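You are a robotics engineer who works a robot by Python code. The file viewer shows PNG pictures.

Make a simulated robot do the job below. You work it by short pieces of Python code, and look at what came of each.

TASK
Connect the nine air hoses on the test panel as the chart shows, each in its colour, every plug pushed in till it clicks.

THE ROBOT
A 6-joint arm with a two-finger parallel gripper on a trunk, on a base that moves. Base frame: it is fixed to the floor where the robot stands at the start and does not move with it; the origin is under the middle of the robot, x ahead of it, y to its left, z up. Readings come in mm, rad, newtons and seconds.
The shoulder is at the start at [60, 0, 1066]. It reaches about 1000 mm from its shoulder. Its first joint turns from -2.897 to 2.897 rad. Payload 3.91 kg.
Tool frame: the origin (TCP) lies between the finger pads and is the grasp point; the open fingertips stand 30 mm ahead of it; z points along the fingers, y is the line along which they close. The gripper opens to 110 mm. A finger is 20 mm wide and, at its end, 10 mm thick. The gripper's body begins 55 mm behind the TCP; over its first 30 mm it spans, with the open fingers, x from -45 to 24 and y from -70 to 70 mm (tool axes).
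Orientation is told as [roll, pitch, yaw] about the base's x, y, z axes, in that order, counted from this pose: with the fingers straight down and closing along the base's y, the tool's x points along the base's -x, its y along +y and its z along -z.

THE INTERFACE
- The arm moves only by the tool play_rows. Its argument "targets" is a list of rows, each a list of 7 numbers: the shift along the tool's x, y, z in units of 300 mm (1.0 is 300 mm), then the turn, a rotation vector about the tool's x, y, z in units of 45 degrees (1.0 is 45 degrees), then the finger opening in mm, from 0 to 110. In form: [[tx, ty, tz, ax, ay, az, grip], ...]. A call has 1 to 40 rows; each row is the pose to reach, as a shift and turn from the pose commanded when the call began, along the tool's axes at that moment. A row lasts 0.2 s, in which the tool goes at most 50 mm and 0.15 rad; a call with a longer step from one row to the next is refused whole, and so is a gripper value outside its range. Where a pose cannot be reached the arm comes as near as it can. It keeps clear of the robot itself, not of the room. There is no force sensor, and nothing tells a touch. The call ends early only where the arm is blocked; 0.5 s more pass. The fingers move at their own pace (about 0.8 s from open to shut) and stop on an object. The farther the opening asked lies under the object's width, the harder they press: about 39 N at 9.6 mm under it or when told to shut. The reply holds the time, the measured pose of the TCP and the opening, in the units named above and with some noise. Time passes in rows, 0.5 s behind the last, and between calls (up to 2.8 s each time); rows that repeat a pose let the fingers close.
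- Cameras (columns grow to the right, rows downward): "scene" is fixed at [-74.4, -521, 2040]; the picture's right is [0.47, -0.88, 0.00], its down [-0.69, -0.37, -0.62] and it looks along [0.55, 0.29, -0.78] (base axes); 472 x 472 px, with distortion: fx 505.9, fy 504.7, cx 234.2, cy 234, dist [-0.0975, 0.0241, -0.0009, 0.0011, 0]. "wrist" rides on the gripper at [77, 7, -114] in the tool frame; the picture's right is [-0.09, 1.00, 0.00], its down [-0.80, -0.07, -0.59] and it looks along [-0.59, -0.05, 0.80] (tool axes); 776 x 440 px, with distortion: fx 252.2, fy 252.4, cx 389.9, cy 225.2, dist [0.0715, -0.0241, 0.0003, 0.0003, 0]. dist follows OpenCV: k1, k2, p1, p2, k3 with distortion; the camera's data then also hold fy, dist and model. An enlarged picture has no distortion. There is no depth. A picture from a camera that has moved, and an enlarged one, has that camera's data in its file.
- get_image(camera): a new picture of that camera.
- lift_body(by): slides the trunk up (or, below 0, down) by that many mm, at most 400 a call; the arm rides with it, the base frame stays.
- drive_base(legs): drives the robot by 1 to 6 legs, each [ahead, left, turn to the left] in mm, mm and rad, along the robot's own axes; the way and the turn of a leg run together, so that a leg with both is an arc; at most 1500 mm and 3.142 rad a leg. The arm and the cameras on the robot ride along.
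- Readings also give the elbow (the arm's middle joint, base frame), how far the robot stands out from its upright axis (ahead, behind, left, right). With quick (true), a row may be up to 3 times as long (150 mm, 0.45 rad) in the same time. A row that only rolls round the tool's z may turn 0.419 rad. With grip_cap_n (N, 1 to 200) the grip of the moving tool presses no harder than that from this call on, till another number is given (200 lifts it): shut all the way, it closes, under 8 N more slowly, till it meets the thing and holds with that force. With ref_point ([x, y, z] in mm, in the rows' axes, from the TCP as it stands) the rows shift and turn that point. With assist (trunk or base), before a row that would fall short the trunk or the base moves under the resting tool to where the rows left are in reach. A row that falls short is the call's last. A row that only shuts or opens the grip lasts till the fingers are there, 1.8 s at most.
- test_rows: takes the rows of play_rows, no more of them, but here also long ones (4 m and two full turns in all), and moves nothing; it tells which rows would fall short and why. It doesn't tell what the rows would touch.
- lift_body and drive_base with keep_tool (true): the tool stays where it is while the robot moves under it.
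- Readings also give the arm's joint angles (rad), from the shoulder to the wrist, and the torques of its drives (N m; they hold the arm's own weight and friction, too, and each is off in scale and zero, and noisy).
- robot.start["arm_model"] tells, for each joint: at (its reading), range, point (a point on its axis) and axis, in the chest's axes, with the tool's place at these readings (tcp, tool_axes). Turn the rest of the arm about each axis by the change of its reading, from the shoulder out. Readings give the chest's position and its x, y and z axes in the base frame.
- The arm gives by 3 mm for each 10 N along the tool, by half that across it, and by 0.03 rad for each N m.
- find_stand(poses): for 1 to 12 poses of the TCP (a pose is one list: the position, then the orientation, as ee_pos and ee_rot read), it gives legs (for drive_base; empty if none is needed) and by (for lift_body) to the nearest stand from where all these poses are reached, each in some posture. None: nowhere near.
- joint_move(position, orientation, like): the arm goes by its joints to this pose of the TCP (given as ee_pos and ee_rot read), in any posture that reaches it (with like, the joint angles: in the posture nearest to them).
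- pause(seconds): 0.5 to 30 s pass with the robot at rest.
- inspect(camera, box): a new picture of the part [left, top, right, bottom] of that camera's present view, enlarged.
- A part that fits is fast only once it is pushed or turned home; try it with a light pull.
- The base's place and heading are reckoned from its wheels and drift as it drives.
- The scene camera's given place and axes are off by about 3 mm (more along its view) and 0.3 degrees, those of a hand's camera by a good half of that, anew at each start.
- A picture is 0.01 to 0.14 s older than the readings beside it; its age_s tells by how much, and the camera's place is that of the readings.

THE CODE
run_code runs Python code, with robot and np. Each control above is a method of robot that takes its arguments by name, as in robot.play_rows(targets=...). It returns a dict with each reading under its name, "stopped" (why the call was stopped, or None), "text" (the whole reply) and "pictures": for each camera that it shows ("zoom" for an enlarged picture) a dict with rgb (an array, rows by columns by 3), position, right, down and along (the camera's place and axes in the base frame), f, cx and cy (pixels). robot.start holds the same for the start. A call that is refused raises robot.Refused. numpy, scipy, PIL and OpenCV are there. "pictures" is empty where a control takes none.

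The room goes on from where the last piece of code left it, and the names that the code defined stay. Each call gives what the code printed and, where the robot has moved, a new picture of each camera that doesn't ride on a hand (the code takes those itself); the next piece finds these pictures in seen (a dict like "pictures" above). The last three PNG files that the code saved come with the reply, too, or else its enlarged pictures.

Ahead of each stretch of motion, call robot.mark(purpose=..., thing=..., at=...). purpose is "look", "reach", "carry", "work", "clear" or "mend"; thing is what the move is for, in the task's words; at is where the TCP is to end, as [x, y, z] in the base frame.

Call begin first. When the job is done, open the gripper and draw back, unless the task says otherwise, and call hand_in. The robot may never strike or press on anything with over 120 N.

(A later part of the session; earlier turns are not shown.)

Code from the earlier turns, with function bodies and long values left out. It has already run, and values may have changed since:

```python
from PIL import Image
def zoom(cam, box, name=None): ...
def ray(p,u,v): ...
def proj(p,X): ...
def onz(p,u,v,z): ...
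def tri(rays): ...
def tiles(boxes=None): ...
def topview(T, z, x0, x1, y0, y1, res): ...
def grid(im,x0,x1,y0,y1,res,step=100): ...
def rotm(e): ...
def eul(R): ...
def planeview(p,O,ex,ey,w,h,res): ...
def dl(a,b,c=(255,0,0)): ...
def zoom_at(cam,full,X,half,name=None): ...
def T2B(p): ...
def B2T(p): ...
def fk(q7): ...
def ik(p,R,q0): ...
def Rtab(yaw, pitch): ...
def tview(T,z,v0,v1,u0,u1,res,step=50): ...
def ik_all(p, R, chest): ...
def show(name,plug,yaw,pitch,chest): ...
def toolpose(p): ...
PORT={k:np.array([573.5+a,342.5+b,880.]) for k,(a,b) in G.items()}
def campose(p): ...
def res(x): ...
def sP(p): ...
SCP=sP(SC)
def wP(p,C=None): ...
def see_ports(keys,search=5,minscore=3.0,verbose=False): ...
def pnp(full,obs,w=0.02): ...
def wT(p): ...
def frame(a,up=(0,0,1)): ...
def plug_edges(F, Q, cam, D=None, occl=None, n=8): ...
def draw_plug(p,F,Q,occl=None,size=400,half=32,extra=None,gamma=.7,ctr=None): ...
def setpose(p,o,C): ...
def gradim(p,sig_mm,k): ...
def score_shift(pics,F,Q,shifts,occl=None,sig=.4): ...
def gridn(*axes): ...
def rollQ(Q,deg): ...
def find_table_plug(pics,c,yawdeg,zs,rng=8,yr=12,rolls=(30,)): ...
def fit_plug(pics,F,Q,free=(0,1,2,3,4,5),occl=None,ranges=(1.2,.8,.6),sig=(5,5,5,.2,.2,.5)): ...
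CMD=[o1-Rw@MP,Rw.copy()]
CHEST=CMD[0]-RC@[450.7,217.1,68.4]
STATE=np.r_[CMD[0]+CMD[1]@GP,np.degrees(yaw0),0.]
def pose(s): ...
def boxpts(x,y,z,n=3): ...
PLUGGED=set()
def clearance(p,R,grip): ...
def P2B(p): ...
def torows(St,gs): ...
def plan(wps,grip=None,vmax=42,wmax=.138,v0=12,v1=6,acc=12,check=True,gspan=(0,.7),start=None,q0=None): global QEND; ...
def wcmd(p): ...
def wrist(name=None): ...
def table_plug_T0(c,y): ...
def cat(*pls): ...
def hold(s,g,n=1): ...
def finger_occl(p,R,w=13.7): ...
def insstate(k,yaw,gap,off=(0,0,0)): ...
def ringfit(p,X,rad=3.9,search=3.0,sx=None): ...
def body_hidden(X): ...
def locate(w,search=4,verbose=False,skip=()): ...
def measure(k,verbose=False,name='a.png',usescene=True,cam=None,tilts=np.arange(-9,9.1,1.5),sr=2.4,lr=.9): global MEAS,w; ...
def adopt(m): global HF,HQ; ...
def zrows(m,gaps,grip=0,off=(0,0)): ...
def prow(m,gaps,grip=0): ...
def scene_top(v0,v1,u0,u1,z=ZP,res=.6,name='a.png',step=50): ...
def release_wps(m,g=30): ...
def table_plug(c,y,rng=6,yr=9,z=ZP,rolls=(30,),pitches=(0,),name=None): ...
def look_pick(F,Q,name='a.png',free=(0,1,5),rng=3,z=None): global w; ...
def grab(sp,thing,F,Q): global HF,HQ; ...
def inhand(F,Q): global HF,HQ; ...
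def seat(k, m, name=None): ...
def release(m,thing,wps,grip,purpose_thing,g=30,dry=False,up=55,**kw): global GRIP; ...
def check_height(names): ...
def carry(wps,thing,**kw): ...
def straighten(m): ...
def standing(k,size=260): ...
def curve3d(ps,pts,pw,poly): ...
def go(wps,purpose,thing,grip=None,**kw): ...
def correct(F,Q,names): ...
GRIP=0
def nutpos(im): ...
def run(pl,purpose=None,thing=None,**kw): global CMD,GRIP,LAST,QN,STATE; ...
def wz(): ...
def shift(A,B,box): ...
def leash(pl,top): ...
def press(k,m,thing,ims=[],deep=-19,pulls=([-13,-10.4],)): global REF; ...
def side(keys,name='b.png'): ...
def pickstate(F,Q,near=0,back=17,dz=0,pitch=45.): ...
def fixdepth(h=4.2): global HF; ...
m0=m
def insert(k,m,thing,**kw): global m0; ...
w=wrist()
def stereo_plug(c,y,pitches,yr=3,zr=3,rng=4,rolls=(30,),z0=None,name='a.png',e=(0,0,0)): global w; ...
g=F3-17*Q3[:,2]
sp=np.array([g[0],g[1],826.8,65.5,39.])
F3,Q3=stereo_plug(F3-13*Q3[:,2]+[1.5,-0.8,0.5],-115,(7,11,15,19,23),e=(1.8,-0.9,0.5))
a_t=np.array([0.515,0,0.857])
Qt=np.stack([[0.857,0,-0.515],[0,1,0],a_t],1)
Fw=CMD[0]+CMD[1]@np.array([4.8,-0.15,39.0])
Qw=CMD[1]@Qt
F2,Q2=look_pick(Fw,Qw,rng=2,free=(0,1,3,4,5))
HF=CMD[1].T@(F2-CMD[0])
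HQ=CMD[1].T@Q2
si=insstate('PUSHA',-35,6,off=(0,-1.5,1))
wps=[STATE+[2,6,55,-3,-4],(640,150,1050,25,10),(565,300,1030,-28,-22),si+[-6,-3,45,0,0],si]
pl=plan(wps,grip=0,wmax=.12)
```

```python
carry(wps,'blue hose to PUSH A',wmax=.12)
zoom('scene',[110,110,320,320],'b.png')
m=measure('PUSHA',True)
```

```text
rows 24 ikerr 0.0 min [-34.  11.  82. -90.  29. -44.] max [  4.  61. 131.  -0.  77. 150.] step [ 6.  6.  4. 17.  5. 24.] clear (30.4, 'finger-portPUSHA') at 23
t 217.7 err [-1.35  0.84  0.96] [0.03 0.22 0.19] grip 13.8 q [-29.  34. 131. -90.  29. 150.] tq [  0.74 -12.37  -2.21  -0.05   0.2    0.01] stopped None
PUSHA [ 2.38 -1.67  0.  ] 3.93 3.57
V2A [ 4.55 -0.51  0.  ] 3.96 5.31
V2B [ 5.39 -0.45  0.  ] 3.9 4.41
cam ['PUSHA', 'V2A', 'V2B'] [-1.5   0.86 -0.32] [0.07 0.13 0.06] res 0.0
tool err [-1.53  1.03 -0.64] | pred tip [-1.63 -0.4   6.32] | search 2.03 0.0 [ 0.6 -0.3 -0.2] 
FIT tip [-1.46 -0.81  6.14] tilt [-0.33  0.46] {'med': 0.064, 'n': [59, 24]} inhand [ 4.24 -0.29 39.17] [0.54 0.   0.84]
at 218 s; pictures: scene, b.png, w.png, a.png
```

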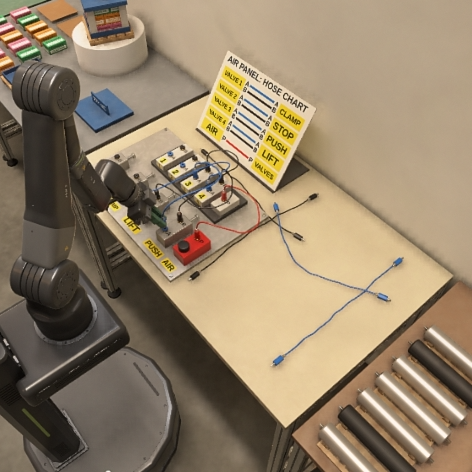

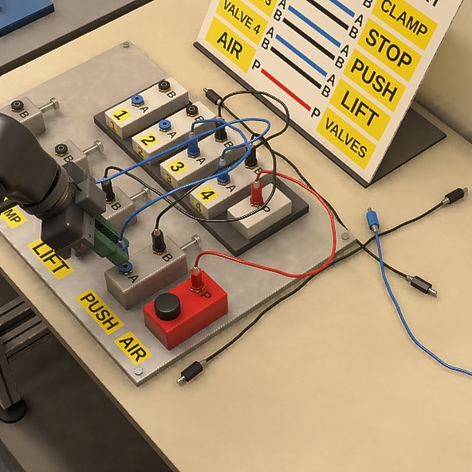

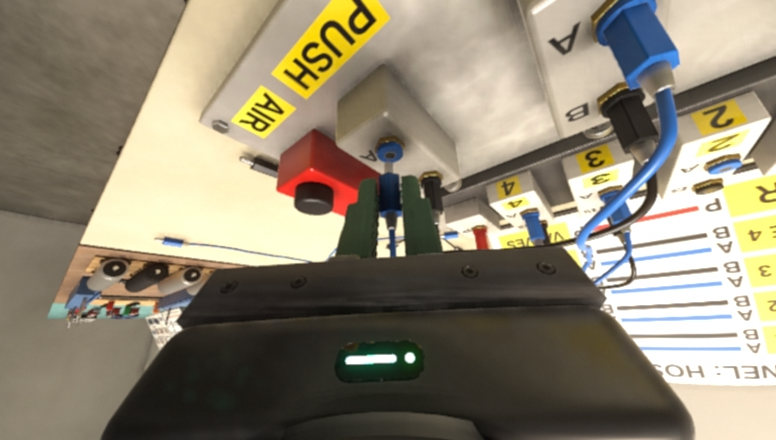

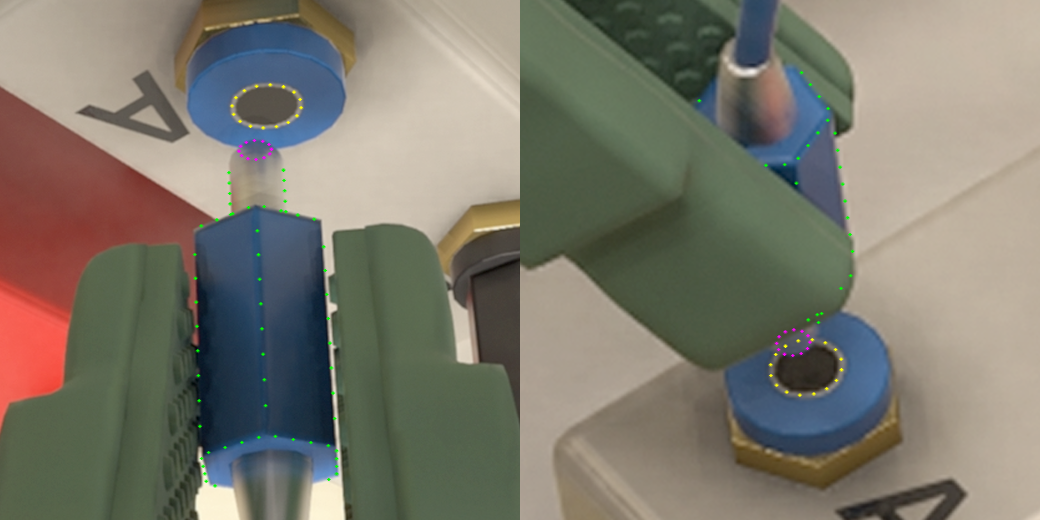

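```python
m['tip'][:2]*=0.85
insert('PUSHA',straighten(m),'blue plug in PUSH A',deep=-20)
PLUGGED.add('PUSHA')
side(['PUSHB','LIFTA','V3A','V4A'],'b.png')
scene_top(700,1100,-280,720,res=.8,name='c.png')
```

```text
pitch -> -33.0 tilt [0.11 0.15]
t 218.9 err [-0.78  1.66  1.46] [0.   0.26 0.16] grip 13.8 q [-29.  36. 131. -95.  29. 155.] tq [  0.76 -11.73  -1.02   0.08  -0.01   0.  ] stopped None
cam ['V2A', 'V2B'] [-0.06  1.09  0.36] [0.05 0.08 0.07] res 0.01
tool err [-0.05  1.25  0.15] | pred tip [ 1.3   0.09 -3.7 ] | search 1.86 0.0 [-0.6  0.3  0. ] 
FIT tip [ 0.78  0.6  -3.38] tilt [0.51 0.62] {'med': 0.075, 'n': [56, 21]} inhand [ 4.67 -0.3  38.5 ] [0.54 0.01 0.84]
gap of body above collar 8.55 score 0.97
t 220.2 err [-1.88  3.35  9.38] [-0.06 -0.25  0.2 ] grip 13.8 q [ -28.   38.  131. -100.   29.  160.] tq [ 0.86 -5.46  2.3   0.71 -1.88 -0.01] stopped None
gap of body above collar -1.05 score 0.89
t 220.9 err [0.37 2.02 0.38] [0.22 0.74 0.21] grip 13.8 q [-28.  37. 131. -97.  29. 157.] tq [  0.56 -15.23  -3.76  -0.09   1.13  -0.03] stopped None
cmd -10.7 MOVED 0.23 match 0.96
gap of body above collar -0.6 score 0.87
at 221 s; pictures: scene, a.png, b.png, c.png
```

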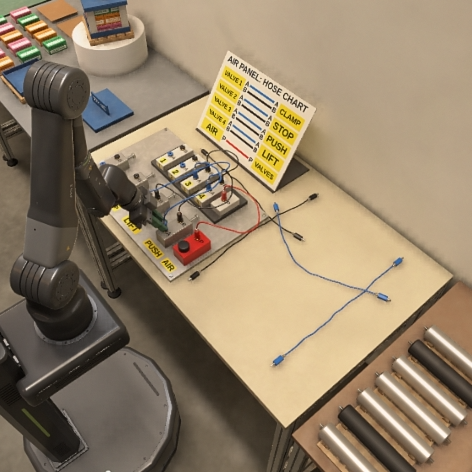

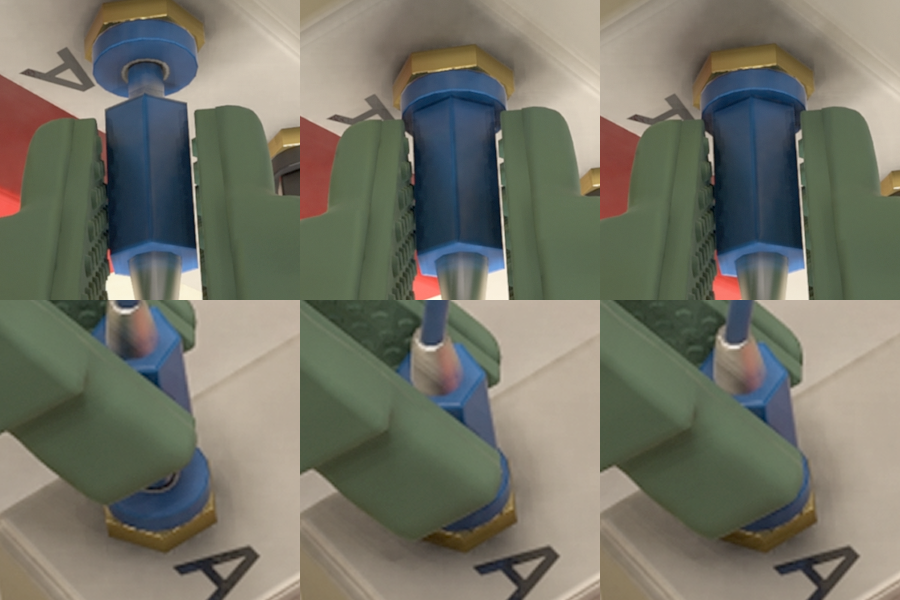

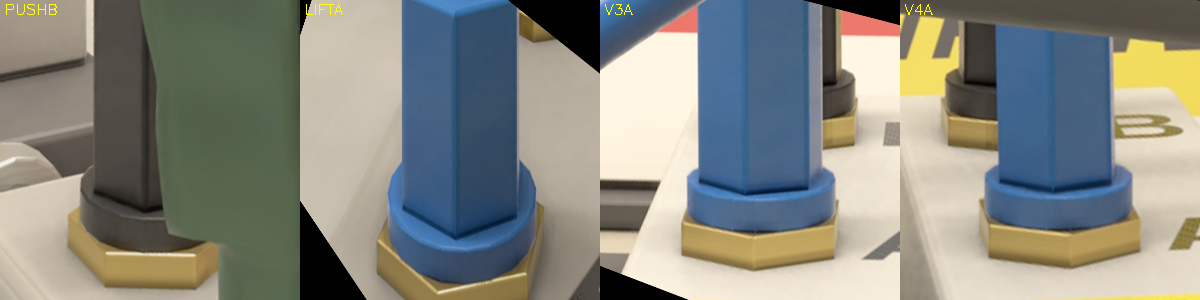

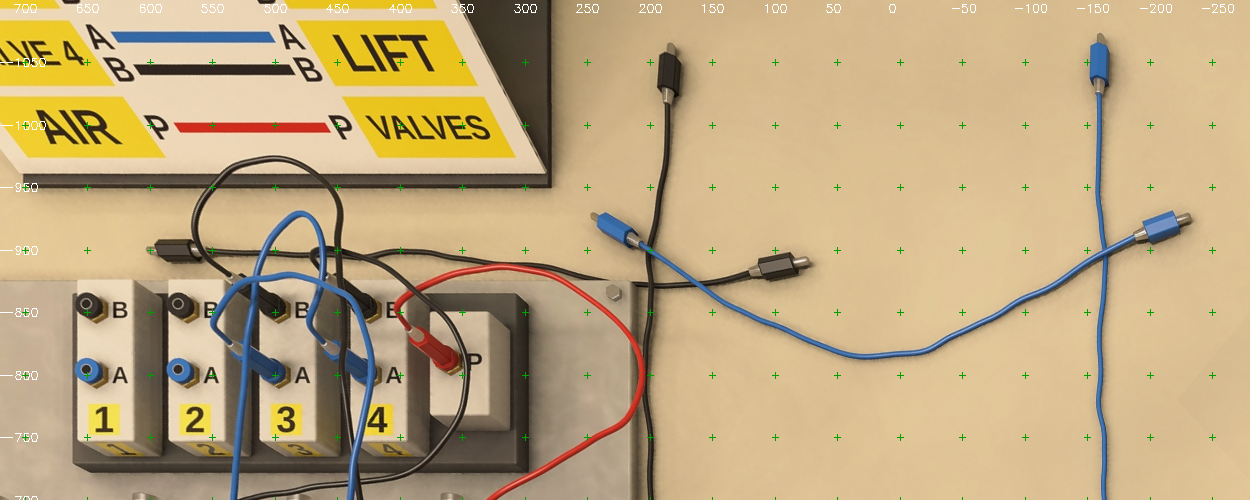

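```python
F,Q,ps=table_plug((918,229),57,rng=5,yr=9,pitches=(0,3),name='b.png')
sp=pickstate(F,Q,-120,dz=1.2); print(sp)
wps=[(620,255,1100,-55,-12),(830,190,1060,-105,25),sp+[-8,-12,80,3,-4],sp+[0,0,15,0,0]]
release(m0,'blue plug in PUSH A',wps,27,'blue hose for valve 2 A, left plug',up=55)
F2,Q2=look_pick(F,Q,rng=4)
```

```text
plug F [922.16 236.67 824.1 ] dir 58.7 score 0.97 roll 30 pitch 3 {'med': 0.044, 'n': [68]}
[ 913.35  222.16  826.69 -121.25   45.  ]
rows 24 ikerr 0.0 min [-40.  12.  48. -97.  29.  74.] max [ 12.  69. 131.  52.  82. 157.] step [ 7.  7.  7. 21.  6. 19.] clear (3.1, 'finger-portPUSHA') at 0
t 221.5 err [ 1.37  1.13 -0.22] [-0.17  0.52  0.03] grip 30.2 q [-28.  37. 131. -98.  29. 157.] tq [  0.14 -13.25  -1.8   -0.03   0.37  -0.02] stopped None
t 227.3 err [ 0.77  0.95 -2.18] [-0.1   0.2   0.28] grip 28.1 q [12. 69. 50. 52. 58. 81.] tq [ -0.12 -28.11  -6.79   0.21  -0.25  -0.05] stopped None
wrist sees [921.89 238.08 824.1 ] diff [-0.27  1.4   0.  ] dyaw -0.2 {'med': 0.046, 'n': [73]} tool [-5.44 -0.96 50.95] [0.67 0.   0.74]
at 227 s; pictures: scene, b.png, w.png, a.png
```

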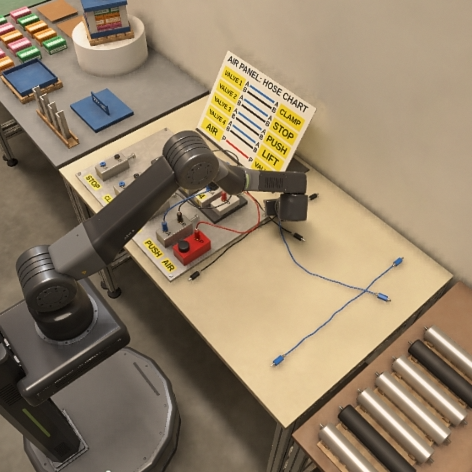

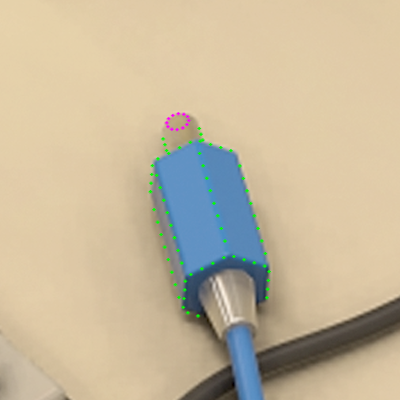

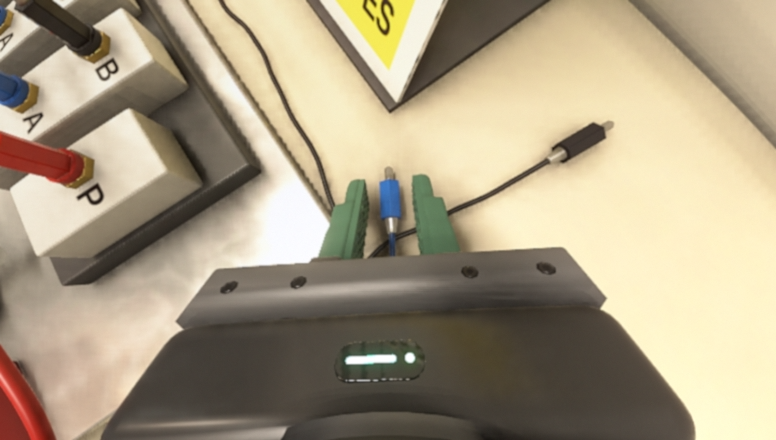

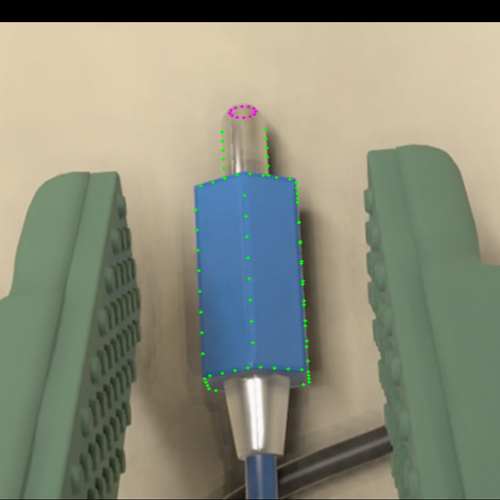

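```python
sp=pickstate(F2,Q2,-120,dz=0.6); grab(sp,'blue hose for valve 2 A, left plug',F2,Q2)
fixdepth()
si=insstate('V2A',-65,5,off=(0,-2.8,2.5)); print(si)
wps=[STATE+[-6,-8,55,0,-2],(800,215,1060,-105,15),(745,380,1095,-82,-20),(765,510,1020,-67,-40),si+[0,0,35,0,0],si]
carry(wps,'blue hose to valve 2 A',vmax=36)
zoom('scene',[110,110,370,370],'b.png')
m=measure('V2A',True)
```

```text
t 228.7 err [ 0.94  0.8  -0.28] [-0.1   0.21 -0.06] grip 14.0 q [12. 70. 50. 53. 56. 80.] tq [ -0.63 -25.85  -6.13   0.11   0.23  -0.06] stopped None
wrist sees [921.43 237.87 824.1 ] diff [-0.46 -0.2   0.  ] dyaw 0.6 {'med': 0.065, 'n': [57]} tool [ 4.55 -0.28 38.88] [ 0.67 -0.01  0.74]
inhand [ 4.23 -0.32 39.53]
[773.14 526.51 916.42 -65.   -42.  ]
rows 24 ikerr 0.0 min [-43.  37.  49. -41.  56.  80.] max [ 12.  70.  67.  53.  83. 127.] step [6. 4. 2. 7. 4. 3.] clear (25.7, 'finger-plate') at 0
t 234.6 err [-1.14  3.36 -3.41] [-0.06  0.26  0.23] grip 14.0 q [-43.  63.  64. -41.  74. 127.] tq [  0.27 -26.24  -6.56  -1.02   0.11  -0.06] stopped None
V2A [ 3.78 -8.67  0.  ] 4.02 3.7
V2B [ 6.03 -8.94  0.  ] 4.02 5.92
V1A [ 4.06 -5.97  0.  ] 4.08 3.71
V1B [ 6.48 -6.16  0.  ] 4.03 6.48
cam ['V2A', 'V2B', 'V1A', 'V1B'] [-1.25  2.78 -3.66] [-0.18  0.14  0.08] res 0.01
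tool err [-1.16  2.75 -3.39] | pred tip [-1.23 -0.18  4.16] | search 2.0 1.5 [-1.2  0.3  0. ] 
FIT tip [-1.64  1.15  4.28] tilt [-0.68  1.23] {'med': 0.047, 'n': [74, 58]} inhand [ 4.94 -0.26 38.72] [0.69 0.   0.73]
at 235 s; pictures: scene, b.png, w.png, a.png
```

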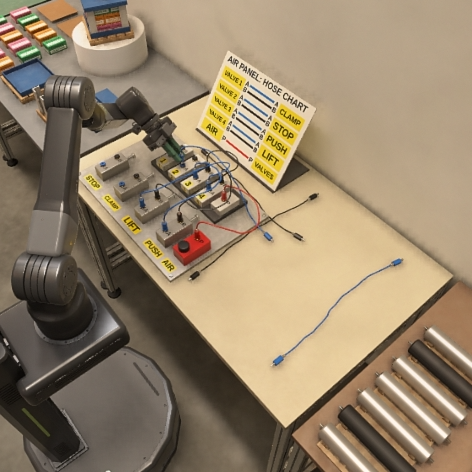

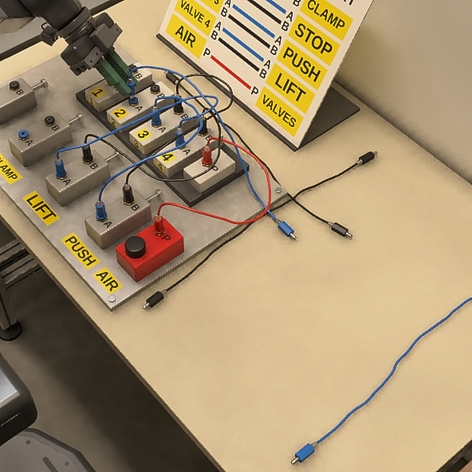

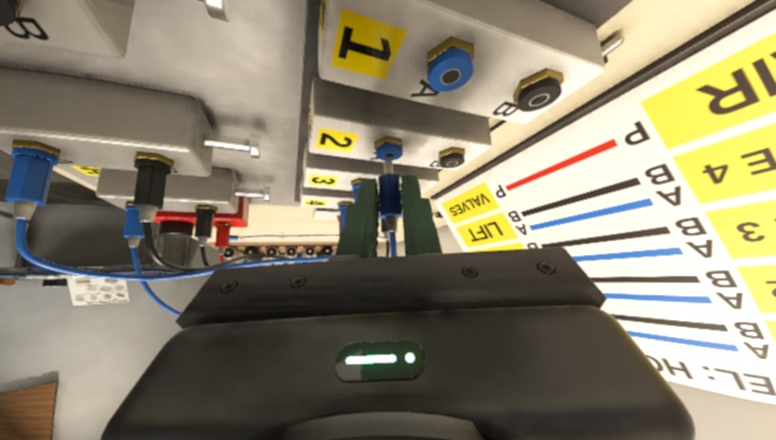

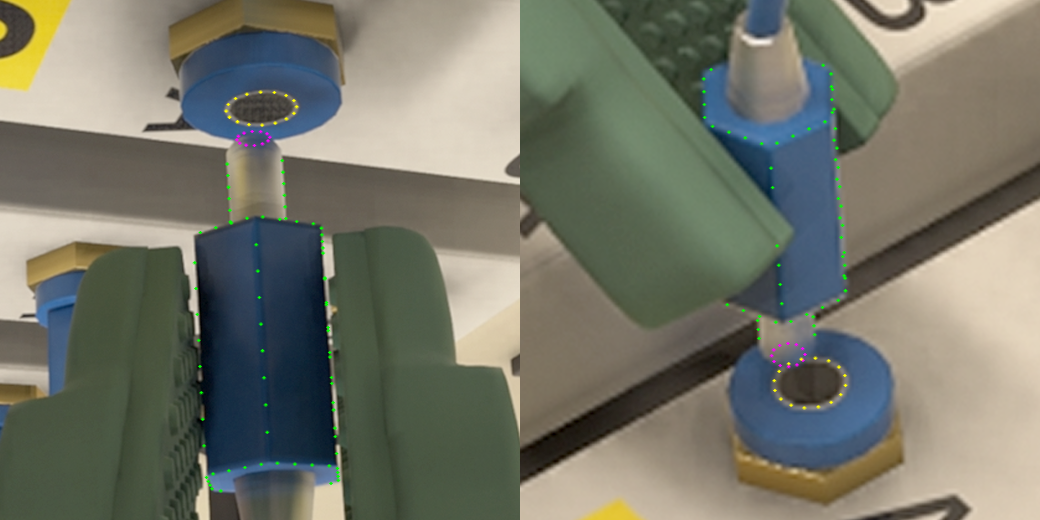

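```python
m['tip'][:2]*=0.85; m['tip'][2]+=1.0
insert('V2A',straighten(m),'blue plug in valve 2 A')
PLUGGED.add('V2A')
zoom('scene',[170,135,290,255],'c.png')
scene_top(700,960,60,360,res=.4,name='b.png')
```

```text
pitch -> -43.4 tilt [-0.09 -0.04]
t 235.8 err [-1.48  1.35  0.42] [-0.24  0.16  0.05] grip 14.0 q [-44.  64.  63. -43.  74. 129.] tq [ -0.38 -25.58  -5.58  -0.67   0.    -0.02] stopped None
cam ['V2B', 'V1A', 'V1B'] [-1.01  2.84 -1.07] [-0.25  0.11  0.06] res 0.01
tool err [-0.94  2.76 -0.62] | pred tip [-0.01  0.13 -2.69] | search 2.02 0.0 [0.3 0.3 0. ] 
FIT tip [-0.03  0.13 -2.83] tilt [-0.2   0.28] {'med': 0.048, 'n': [73, 58]} inhand [ 4.98 -0.29 38.88] [0.69 0.   0.72]
gap of body above collar 9.3 score 0.97
t 237.1 err [-3.04  3.36  7.59] [-0.45 -0.21  0.17] grip 14.0 q [-44.  65.  63. -43.  73. 129.] tq [  1.66 -15.24  -1.68   1.33  -1.49  -0.02] stopped None
gap of body above collar -0.3 score 0.81
t 237.7 err [-2.09  1.53 -0.51] [-0.05  0.3   0.06] grip 14.0 q [-44.  65.  64. -43.  73. 129.] tq [  0.8  -26.87  -6.04  -0.85   0.48  -0.06] stopped None
cmd -10.7 MOVED 0.08 match 0.99
gap of body above collar -0.75 score 0.8
at 238 s; pictures: scene, a.png, c.png, b.png
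```

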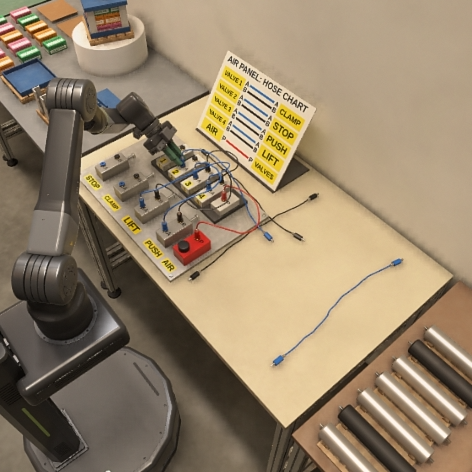

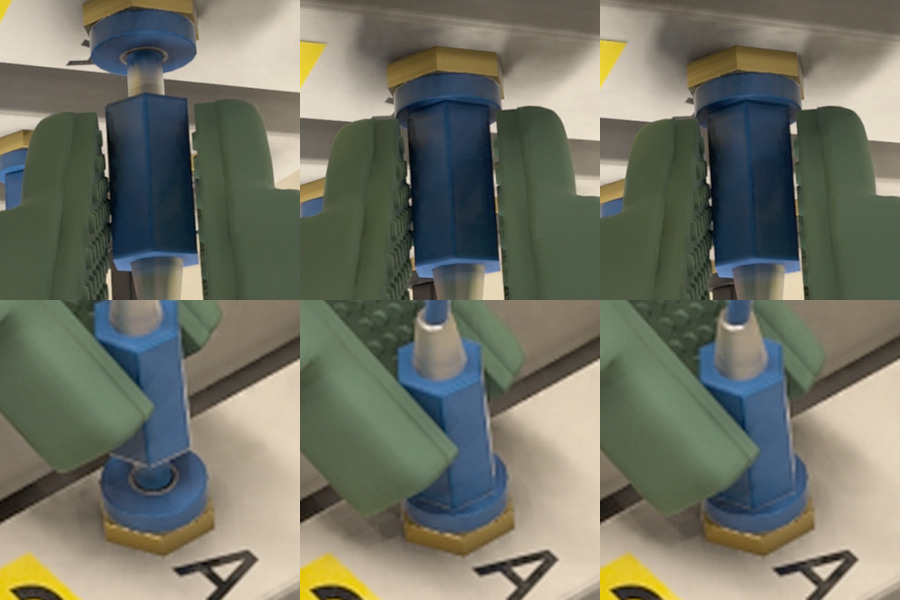

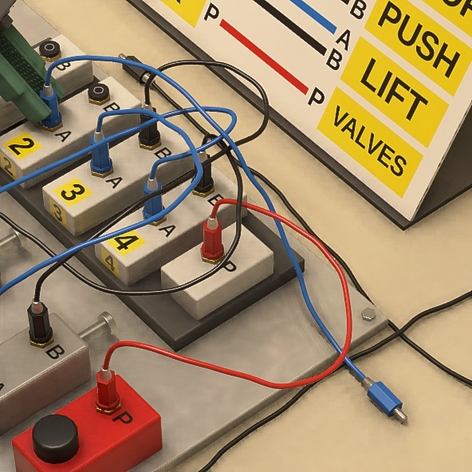

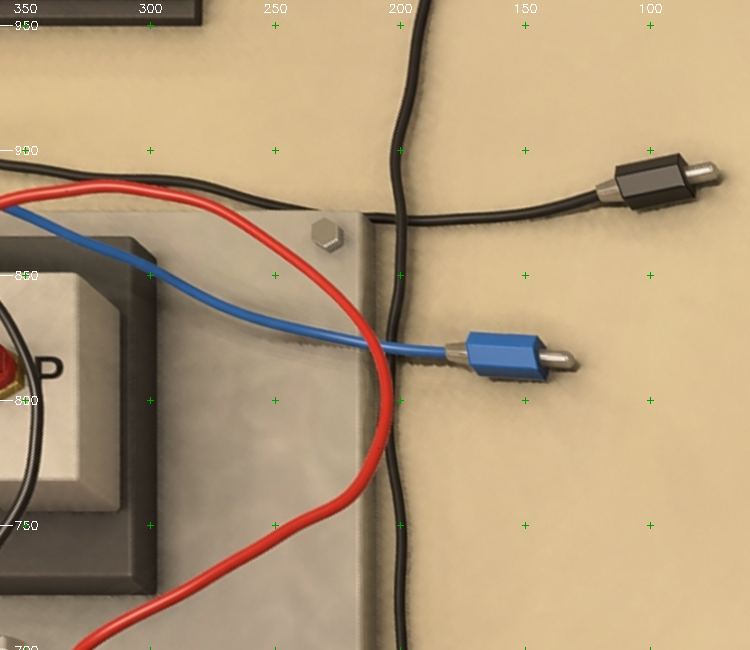

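```python
F,Q,ps=table_plug((817,157),-92,rng=4,yr=6,pitches=(0,3,6,9),name='b.png')
for pt in(45,42,39):
    s=pickstate(F,Q,90,dz=1.0,pitch=pt); print(pt,clearance(*pose(s),28)); show('',s[:3],int(s[3]),pt,CHEST)
for k in('STOPA','STOPB','CLAMPA','CLAMPB','V2B','V1B','V1A'):
    for y in(-80,-60,-40): show(k,PORT[k]+[0,0,17],y,-47,CHEST)
```

```text
plug F [816.83 143.14 824.1 ] dir -91.7 score 1.06 roll 30 pitch 3 {'med': 0.052, 'n': [78]}
45 (5.4, 'hand-portVP')
               yaw   88 [ -9  70  69 -51  64 -46]
42 (14.7, 'hand-portVP')
               yaw   88 [ -8  69  69 -48  62 -48]
39 (24.1, 'hand-portVP')
               yaw   88 [ -8  68  69 -46  60 -51]
STOPA          yaw  -80 [-65  72  48 -25 101 150]
STOPA          yaw  -60 [-68  67  61 -35  87 142]
STOPA          yaw  -40 [-70  61  75 -46  71 137]
STOPB          yaw  -80 [-61  76  39 -28 103 144]
STOPB          yaw  -60 [-64  70  55 -37  87 137]
STOPB          yaw  -40 [-65  64  70 -48  71 132]
CLAMPA         yaw  -80 [-60  61  74 -28  85 153]
CLAMPA         yaw  -60 [-63  57  86 -40  73 148]
CLAMPA         yaw  -40 [-65  53  98 -55  60 147]
CLAMPB         yaw  -80 [-56  64  67 -31  87 148]
CLAMPB         yaw  -60 [-58  60  79 -42  73 143]
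CLAMPB         yaw  -40 [-59  55  93 -57  59 142]
V2B            yaw  -80 [-40  77  37 -39  93 128]
V2B            yaw  -60 [-41  69  56 -49  73 124]
V2B            yaw  -40 [-40  63  73 -62  55 123]
V1B            yaw  -80 [-44  87  16 -39 104 123]
V1B            yaw  -60 [-45  75  42 -45  82 120]
V1B            yaw  -40 [-45  68  61 -56  62 118]
V1A            yaw  -80 [-47  78  35 -36  98 132]
V1A            yaw  -60 [-48  70  54 -45  79 127]
V1A            yaw  -40 [-48  64  70 -57  61 125]
at 238 s; pictures: b.png
```

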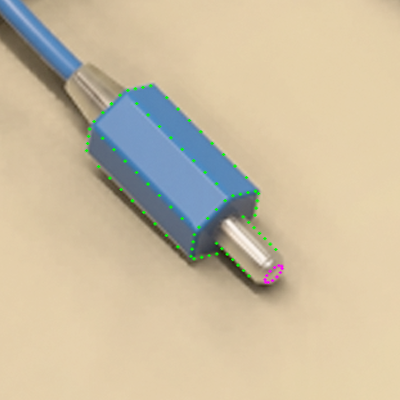

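```python
sp=pickstate(F,Q,90,dz=0.8,pitch=38); print(sp)
wps=[(770,450,1130,-35,-22),(805,200,1100,55,15),sp+[0,-6,95,-3,-5],sp+[0,0,15,0,0]]
release(m0,'blue plug in valve 2 A',wps,30,'blue hose, second plug',up=70,wmax=.13)
F2,Q2=look_pick(F,Q,rng=5)
zoom('scene',[170,135,300,265],'b.png')
```

```text
[817.34 160.11 826.29  88.28  38.  ]
rows 32 ikerr 0.0 min [-46.  32.  49. -44.  60. -64.] max [ -4.  66.  70.   0.  94. 129.] step [ 4.  6.  4.  5.  6. 12.] clear (6.1, 'finger-portV2A') at 0
t 238.6 err [-1.81  1.65  0.99] [0.05 0.35 0.18] grip 29.8 q [-43.  65.  64. -43.  73. 129.] tq [ -0.15 -25.38  -6.88  -0.97   0.3    0.04] stopped None
t 245.4 err [-0.68  2.61 -0.24] [-0.1   0.    0.22] grip 29.8 q [ -8.  65.  71. -45.  60. -52.] tq [  0.75 -25.75  -5.43  -0.87   0.13  -0.03] stopped None
wrist sees [817.13 142.73 824.1 ] diff [ 0.3  -0.41  0.  ] dyaw 0.9 {'med': 0.029, 'n': [62]} tool [-2.65 -0.31 50.  ] [ 0.75 -0.02  0.66]
at 245 s; pictures: scene, w.png, a.png, b.png
```

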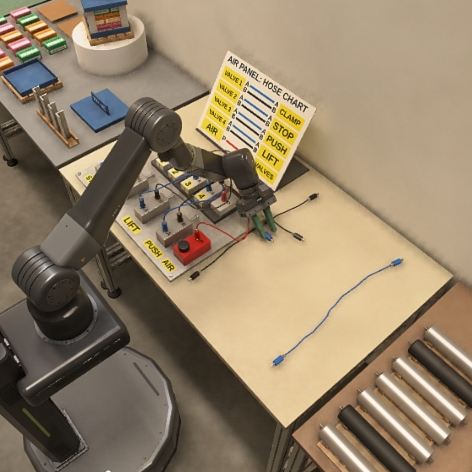

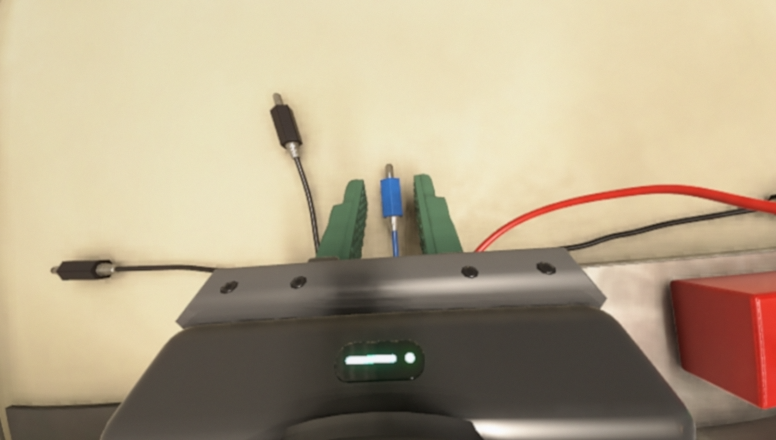

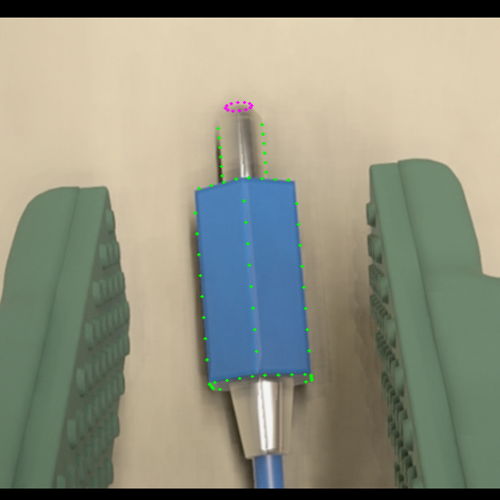

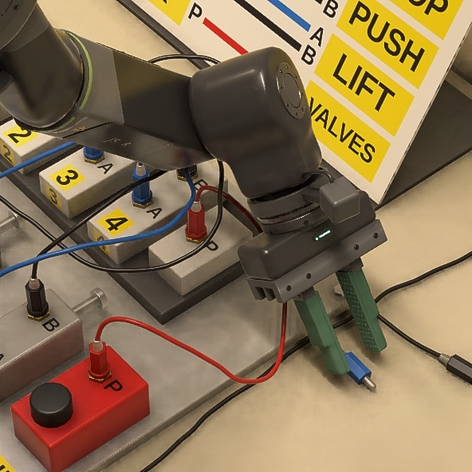

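```python
sp=pickstate(F2,Q2,90,dz=0.6,pitch=38); grab(sp,'blue hose, second plug',F2,Q2)
fixdepth()
carry([STATE+[3,3,70,0,-3],(850,250,1110,70,15),(790,430,1170,25,-8)],'blue hose to STOP A',v1=14,vmax=34)
zoom('scene',[130,100,290,260],'b.png'); w=wrist('w.png')
```

```text
t 246.6 err [-0.11  1.45 -0.24] [-0.1   0.27 -0.13] grip 14.0 q [ -8.  67.  71. -46.  59. -52.] tq [ -0.53 -25.13  -5.32  -0.66   0.23  -0.01] stopped None
wrist sees [817.45 140.16 824.1 ] diff [ 0.32 -2.58  0.  ] dyaw 0.5 {'med': 0.031, 'n': [74]} tool [ 8.42 -0.36 39.36] [ 0.75 -0.01  0.66]
inhand [ 8.07 -0.39 40.14]
rows 17 ikerr 0.0 min [-22.  36.  36. -46.  59. -69.] max [-7. 67. 71.  1. 99. -3.] step [2. 3. 6. 5. 6. 9.] clear (44.9, 'hand-portVP') at 0
t 250.5 err [-1.72  2.92 -0.31] [-0.01  0.42  0.15] grip 14.0 q [-22.  36.  54.   1.  83.  -3.] tq [ -0.37 -20.06  -9.88  -0.7   -0.41  -0.07] stopped None
at 251 s; pictures: scene, a.png, b.png, w.png
```

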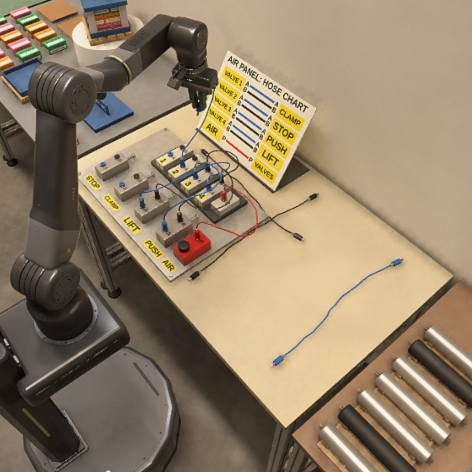

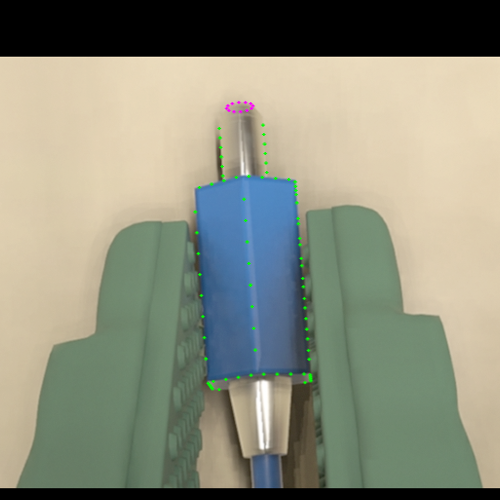

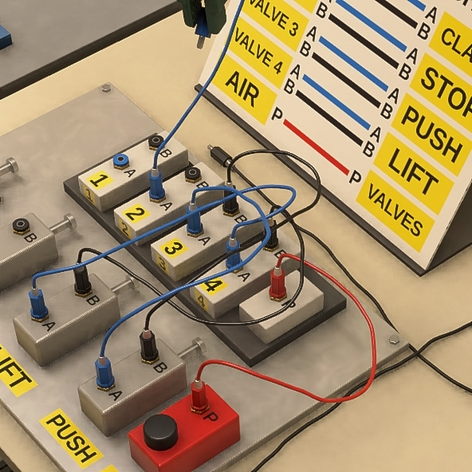

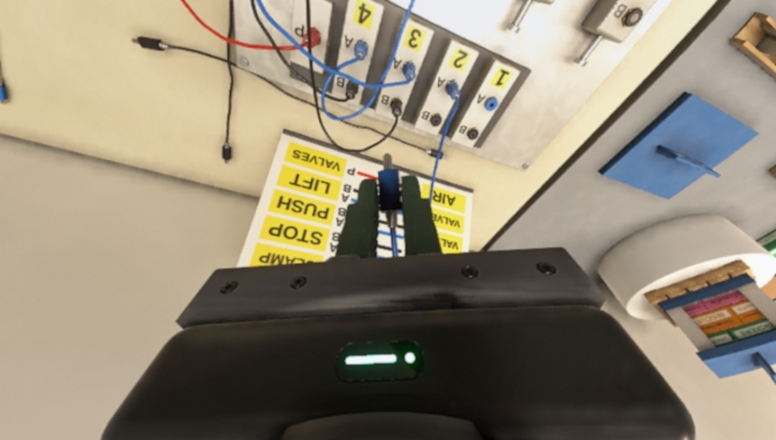

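```python
si=insstate('STOPA',-45,5,off=(1,-2,2.5)); print(si)
carry([(630,520,1105,-12,-25),(560,655,990,-40,-43),si+[-1,-4,30,0,0],si],'blue hose to STOP A',v0=14)
zoom('scene',[70,100,270,300],'b.png')
m=measure('STOPA',True)
```

```text
[573.6  702.12 919.37 -45.   -49.  ]
rows 16 ikerr 0.0 min [-71.  21.  54. -44.  55.  -3.] max [-22.  62.  96.   1.  83. 138.] step [ 6.  6.  9.  8.  7. 18.] clear (30.3, 'finger-portSTOPA') at 15
t 254.2 err [-0.75  2.47  0.18] [-0.07  0.09  0.26] grip 14.0 q [-71.  61.  72. -44.  78. 138.] tq [  0.03 -23.87  -6.39  -0.83   0.4   -0.12] stopped None
CLAMPA [ 2.58 -6.09  0.  ] 3.89 4.38
CLAMPB [ 3.56 -6.35  0.  ] 3.92 3.27
STOPA [ 3.35 -4.36  0.  ] 3.98 2.61
STOPB [ 4.31 -4.46  0.  ] 3.93 5.12
V1A [ 5.81 -6.4   0.  ] 3.82 1.57
cam ['CLAMPA', 'CLAMPB', 'STOPA', 'STOPB'] [-1.61  1.64 -1.47] [-0.07 -0.02  0.21] res 0.02
tool err [-1.23  1.96 -1.33] | pred tip [-0.15 -0.03  6.2 ] | search 2.07 0.0 [-0.3 -0.   0. ] 
FIT tip [-0.46  0.35  6.25] tilt [-0.32 -0.16] {'med': 0.035, 'n': [61, 51]} inhand [ 8.32 -0.39 39.77] [ 0.76 -0.01  0.65]
at 254 s; pictures: scene, b.png, w.png, a.png
```

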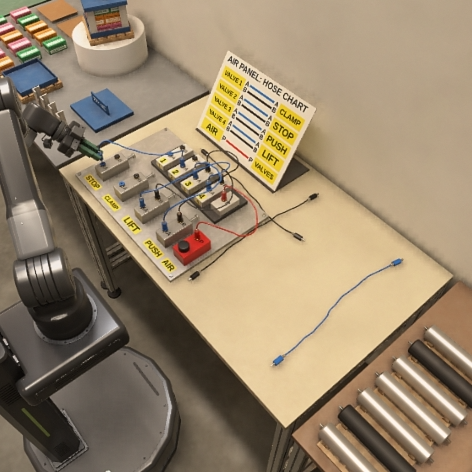

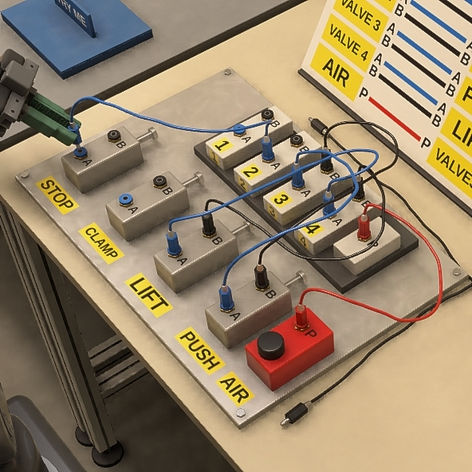

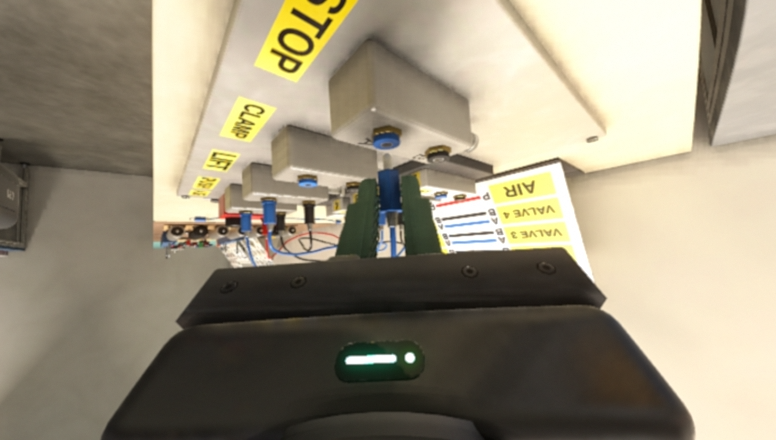

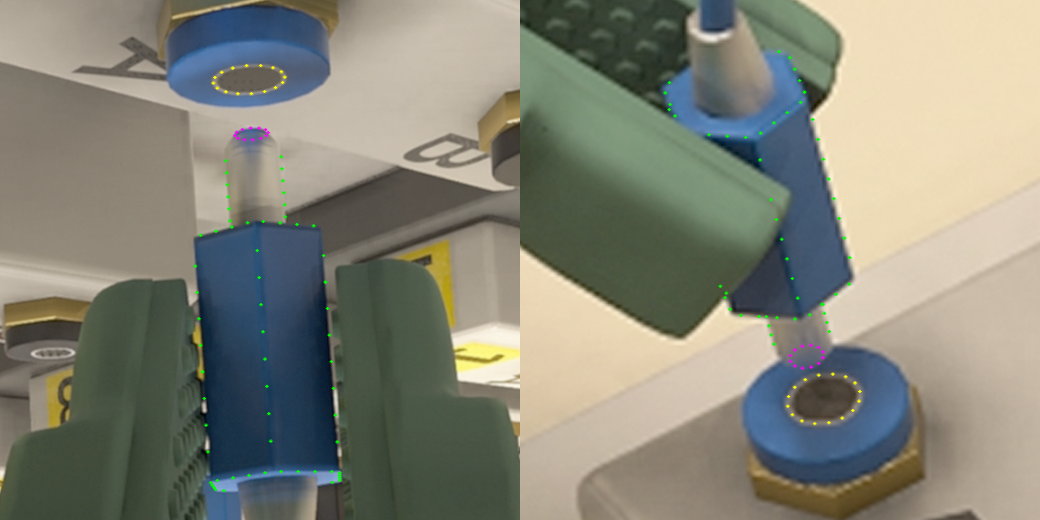

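```python
insert('STOPA',straighten(m),'blue plug in STOP A')
PLUGGED.add('STOPA')
scene_top(480,1100,-260,760,res=.85,name='b.png')
```

```text
pitch -> -49.1 tilt [-0.24 -0.24]
t 255.4 err [-1.01  1.63  2.38] [-0.08  0.18  0.18] grip 14.0 q [-71.  62.  72. -44.  77. 138.] tq [ -0.4  -23.82  -5.73  -0.39   0.02  -0.06] stopped None
cam ['CLAMPA', 'STOPB'] [-0.66  1.94 -0.09] [-0.14  0.1   0.03] res 0.0
tool err [-0.63  1.96 -0.01] | pred tip [ 0.46 -0.1  -3.2 ] | search 1.99 0.0 [-0.3  0.3  0. ] 
FIT tip [ 0.22  0.16 -3.14] tilt [-0.04 -0.38] {'med': 0.051, 'n': [62, 49]} inhand [ 8.55 -0.4  39.42] [ 0.75 -0.    0.66]
gap of body above collar 8.4 score 0.98
t 256.7 err [-2.35  3.14  8.64] [-0.42 -0.53  0.19] grip 14.0 q [-71.  63.  72. -45.  77. 139.] tq [ -1.64 -13.7   -2.29   1.84  -2.75   0.  ] stopped None
gap of body above collar -0.15 score 0.84
t 257.3 err [-0.76  1.83  0.64] [-0.22 -0.01  0.22] grip 14.0 q [-71.  63.  72. -45.  77. 139.] tq [ -0.86 -25.03  -5.9   -0.54  -0.18  -0.06] stopped None
cmd -10.7 MOVED 0.11 match 0.99
gap of body above collar -0.45 score 0.84
at 257 s; pictures: scene, c.png, a.png, b.png
```

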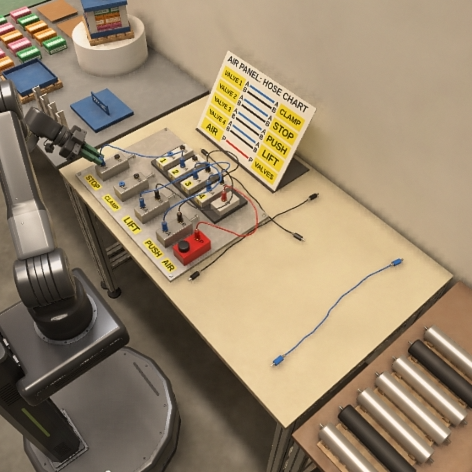

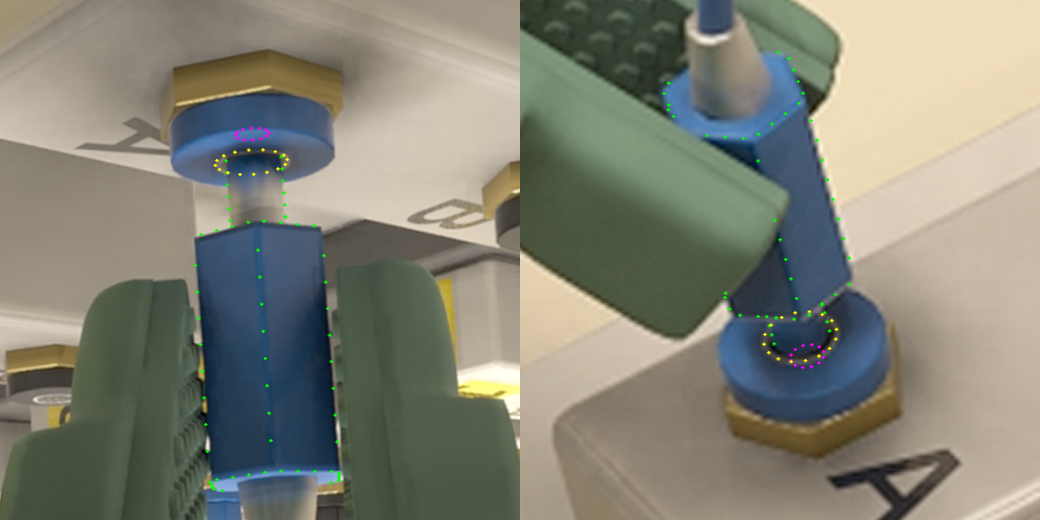

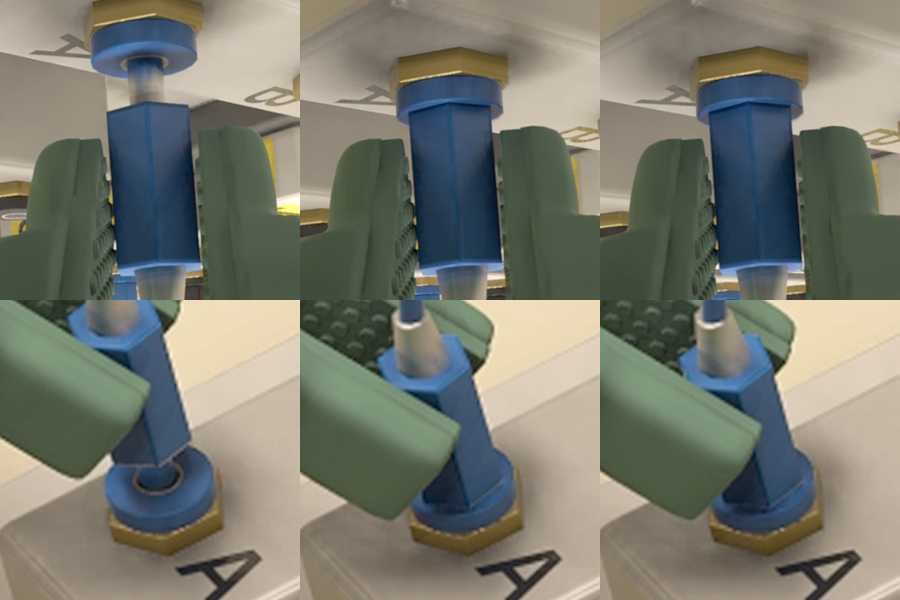

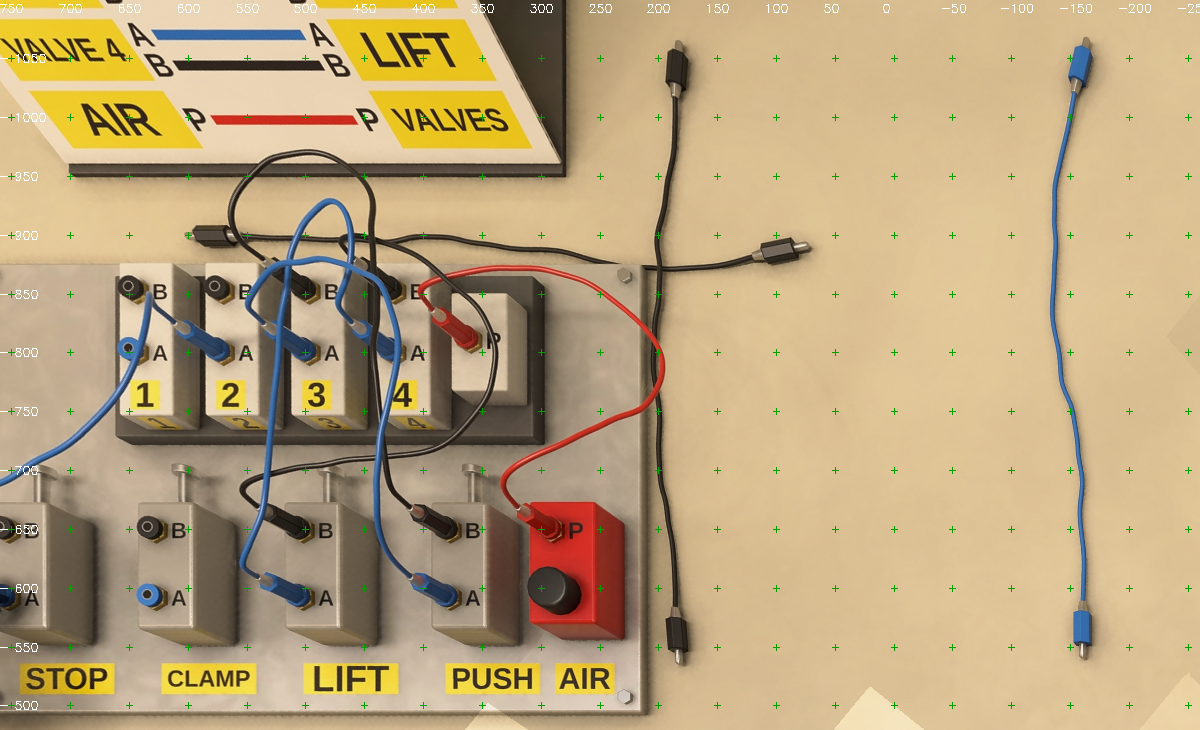

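```python
F,Q,ps=table_plug((1041,184),-1,rng=5,yr=6,pitches=(0,),name='b.png')
for y in(-182,-178,-174):
    for pt in(45,42): show(f'pitch {pt}',F-17*Q[:,2],y,pt,CHEST)
```

```text
plug F [1053.12  183.75  824.1 ] dir -3.8 score 0.88 roll 30 pitch 0 {'med': 0.048, 'n': [72]}
pitch 45       yaw -182 None
pitch 42       yaw -182 None
pitch 45       yaw -178 [  2  75  46  11  14 167]
pitch 42       yaw -178 [  2  75  45   8  19 170]
pitch 45       yaw -174 [  3  75  44  21  18 153]
pitch 42       yaw -174 [  3  75  43  16  21 158]
at 257 s; pictures: b.png
```

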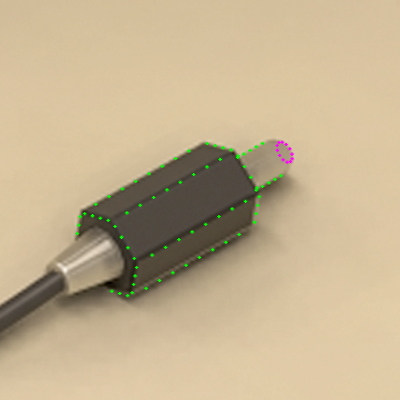

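```python
sp=pickstate(F,Q,-180,dz=1.2); sp[3]=-175.5; print(sp)
wps=[(660,520,1150,-75,-20),(890,215,1110,-140,15),sp+[-18,-4,85,6,-5],sp+[0,0,15,0,0]]
release(m0,'blue plug in STOP A',wps,30,'black hose for valve 2 B, far plug',up=70)
F2,Q2=look_pick(F,Q,rng=4)
Image.fromarray(np.hstack([standing(k,300) for k in('STOPA','PUSHA')])).save('b.png')
```

```text
[1036.16  184.89  825.8  -175.5    45.  ]
rows 32 ikerr 0.0 min [-74.  34.  40. -45.  18. 120.] max [  4.  73.  72.  18.  91. 159.] step [6. 4. 3. 3. 9. 4.] clear (9.7, 'finger-portSTOPA') at 0
t 258.8 err [-0.04  0.83 -0.56] [-0.15  0.17  0.19] grip 30.0 q [-71.  63.  72. -44.  76. 139.] tq [  0.15 -25.06  -5.67  -0.88   0.39  -0.08] stopped None
t 266.2 err [0.5  4.18 0.61] [-0.26  0.17  0.01] grip 30.0 q [  2.  72.  46.  16.  17. 160.] tq [  0.07 -29.49  -7.81  -0.65  -1.11   0.01] stopped None
wrist sees [1053.38  183.42  824.1 ] diff [ 0.26 -0.33  0.  ] dyaw -0.5 {'med': 0.037, 'n': [74]} tool [-5.51  2.81 49.62] [0.7  0.15 0.7 ]
STOPA gap -0.3 score 0.95
PUSHA gap -0.3 score 0.92
at 266 s; pictures: scene, w.png, a.png, b.png
```

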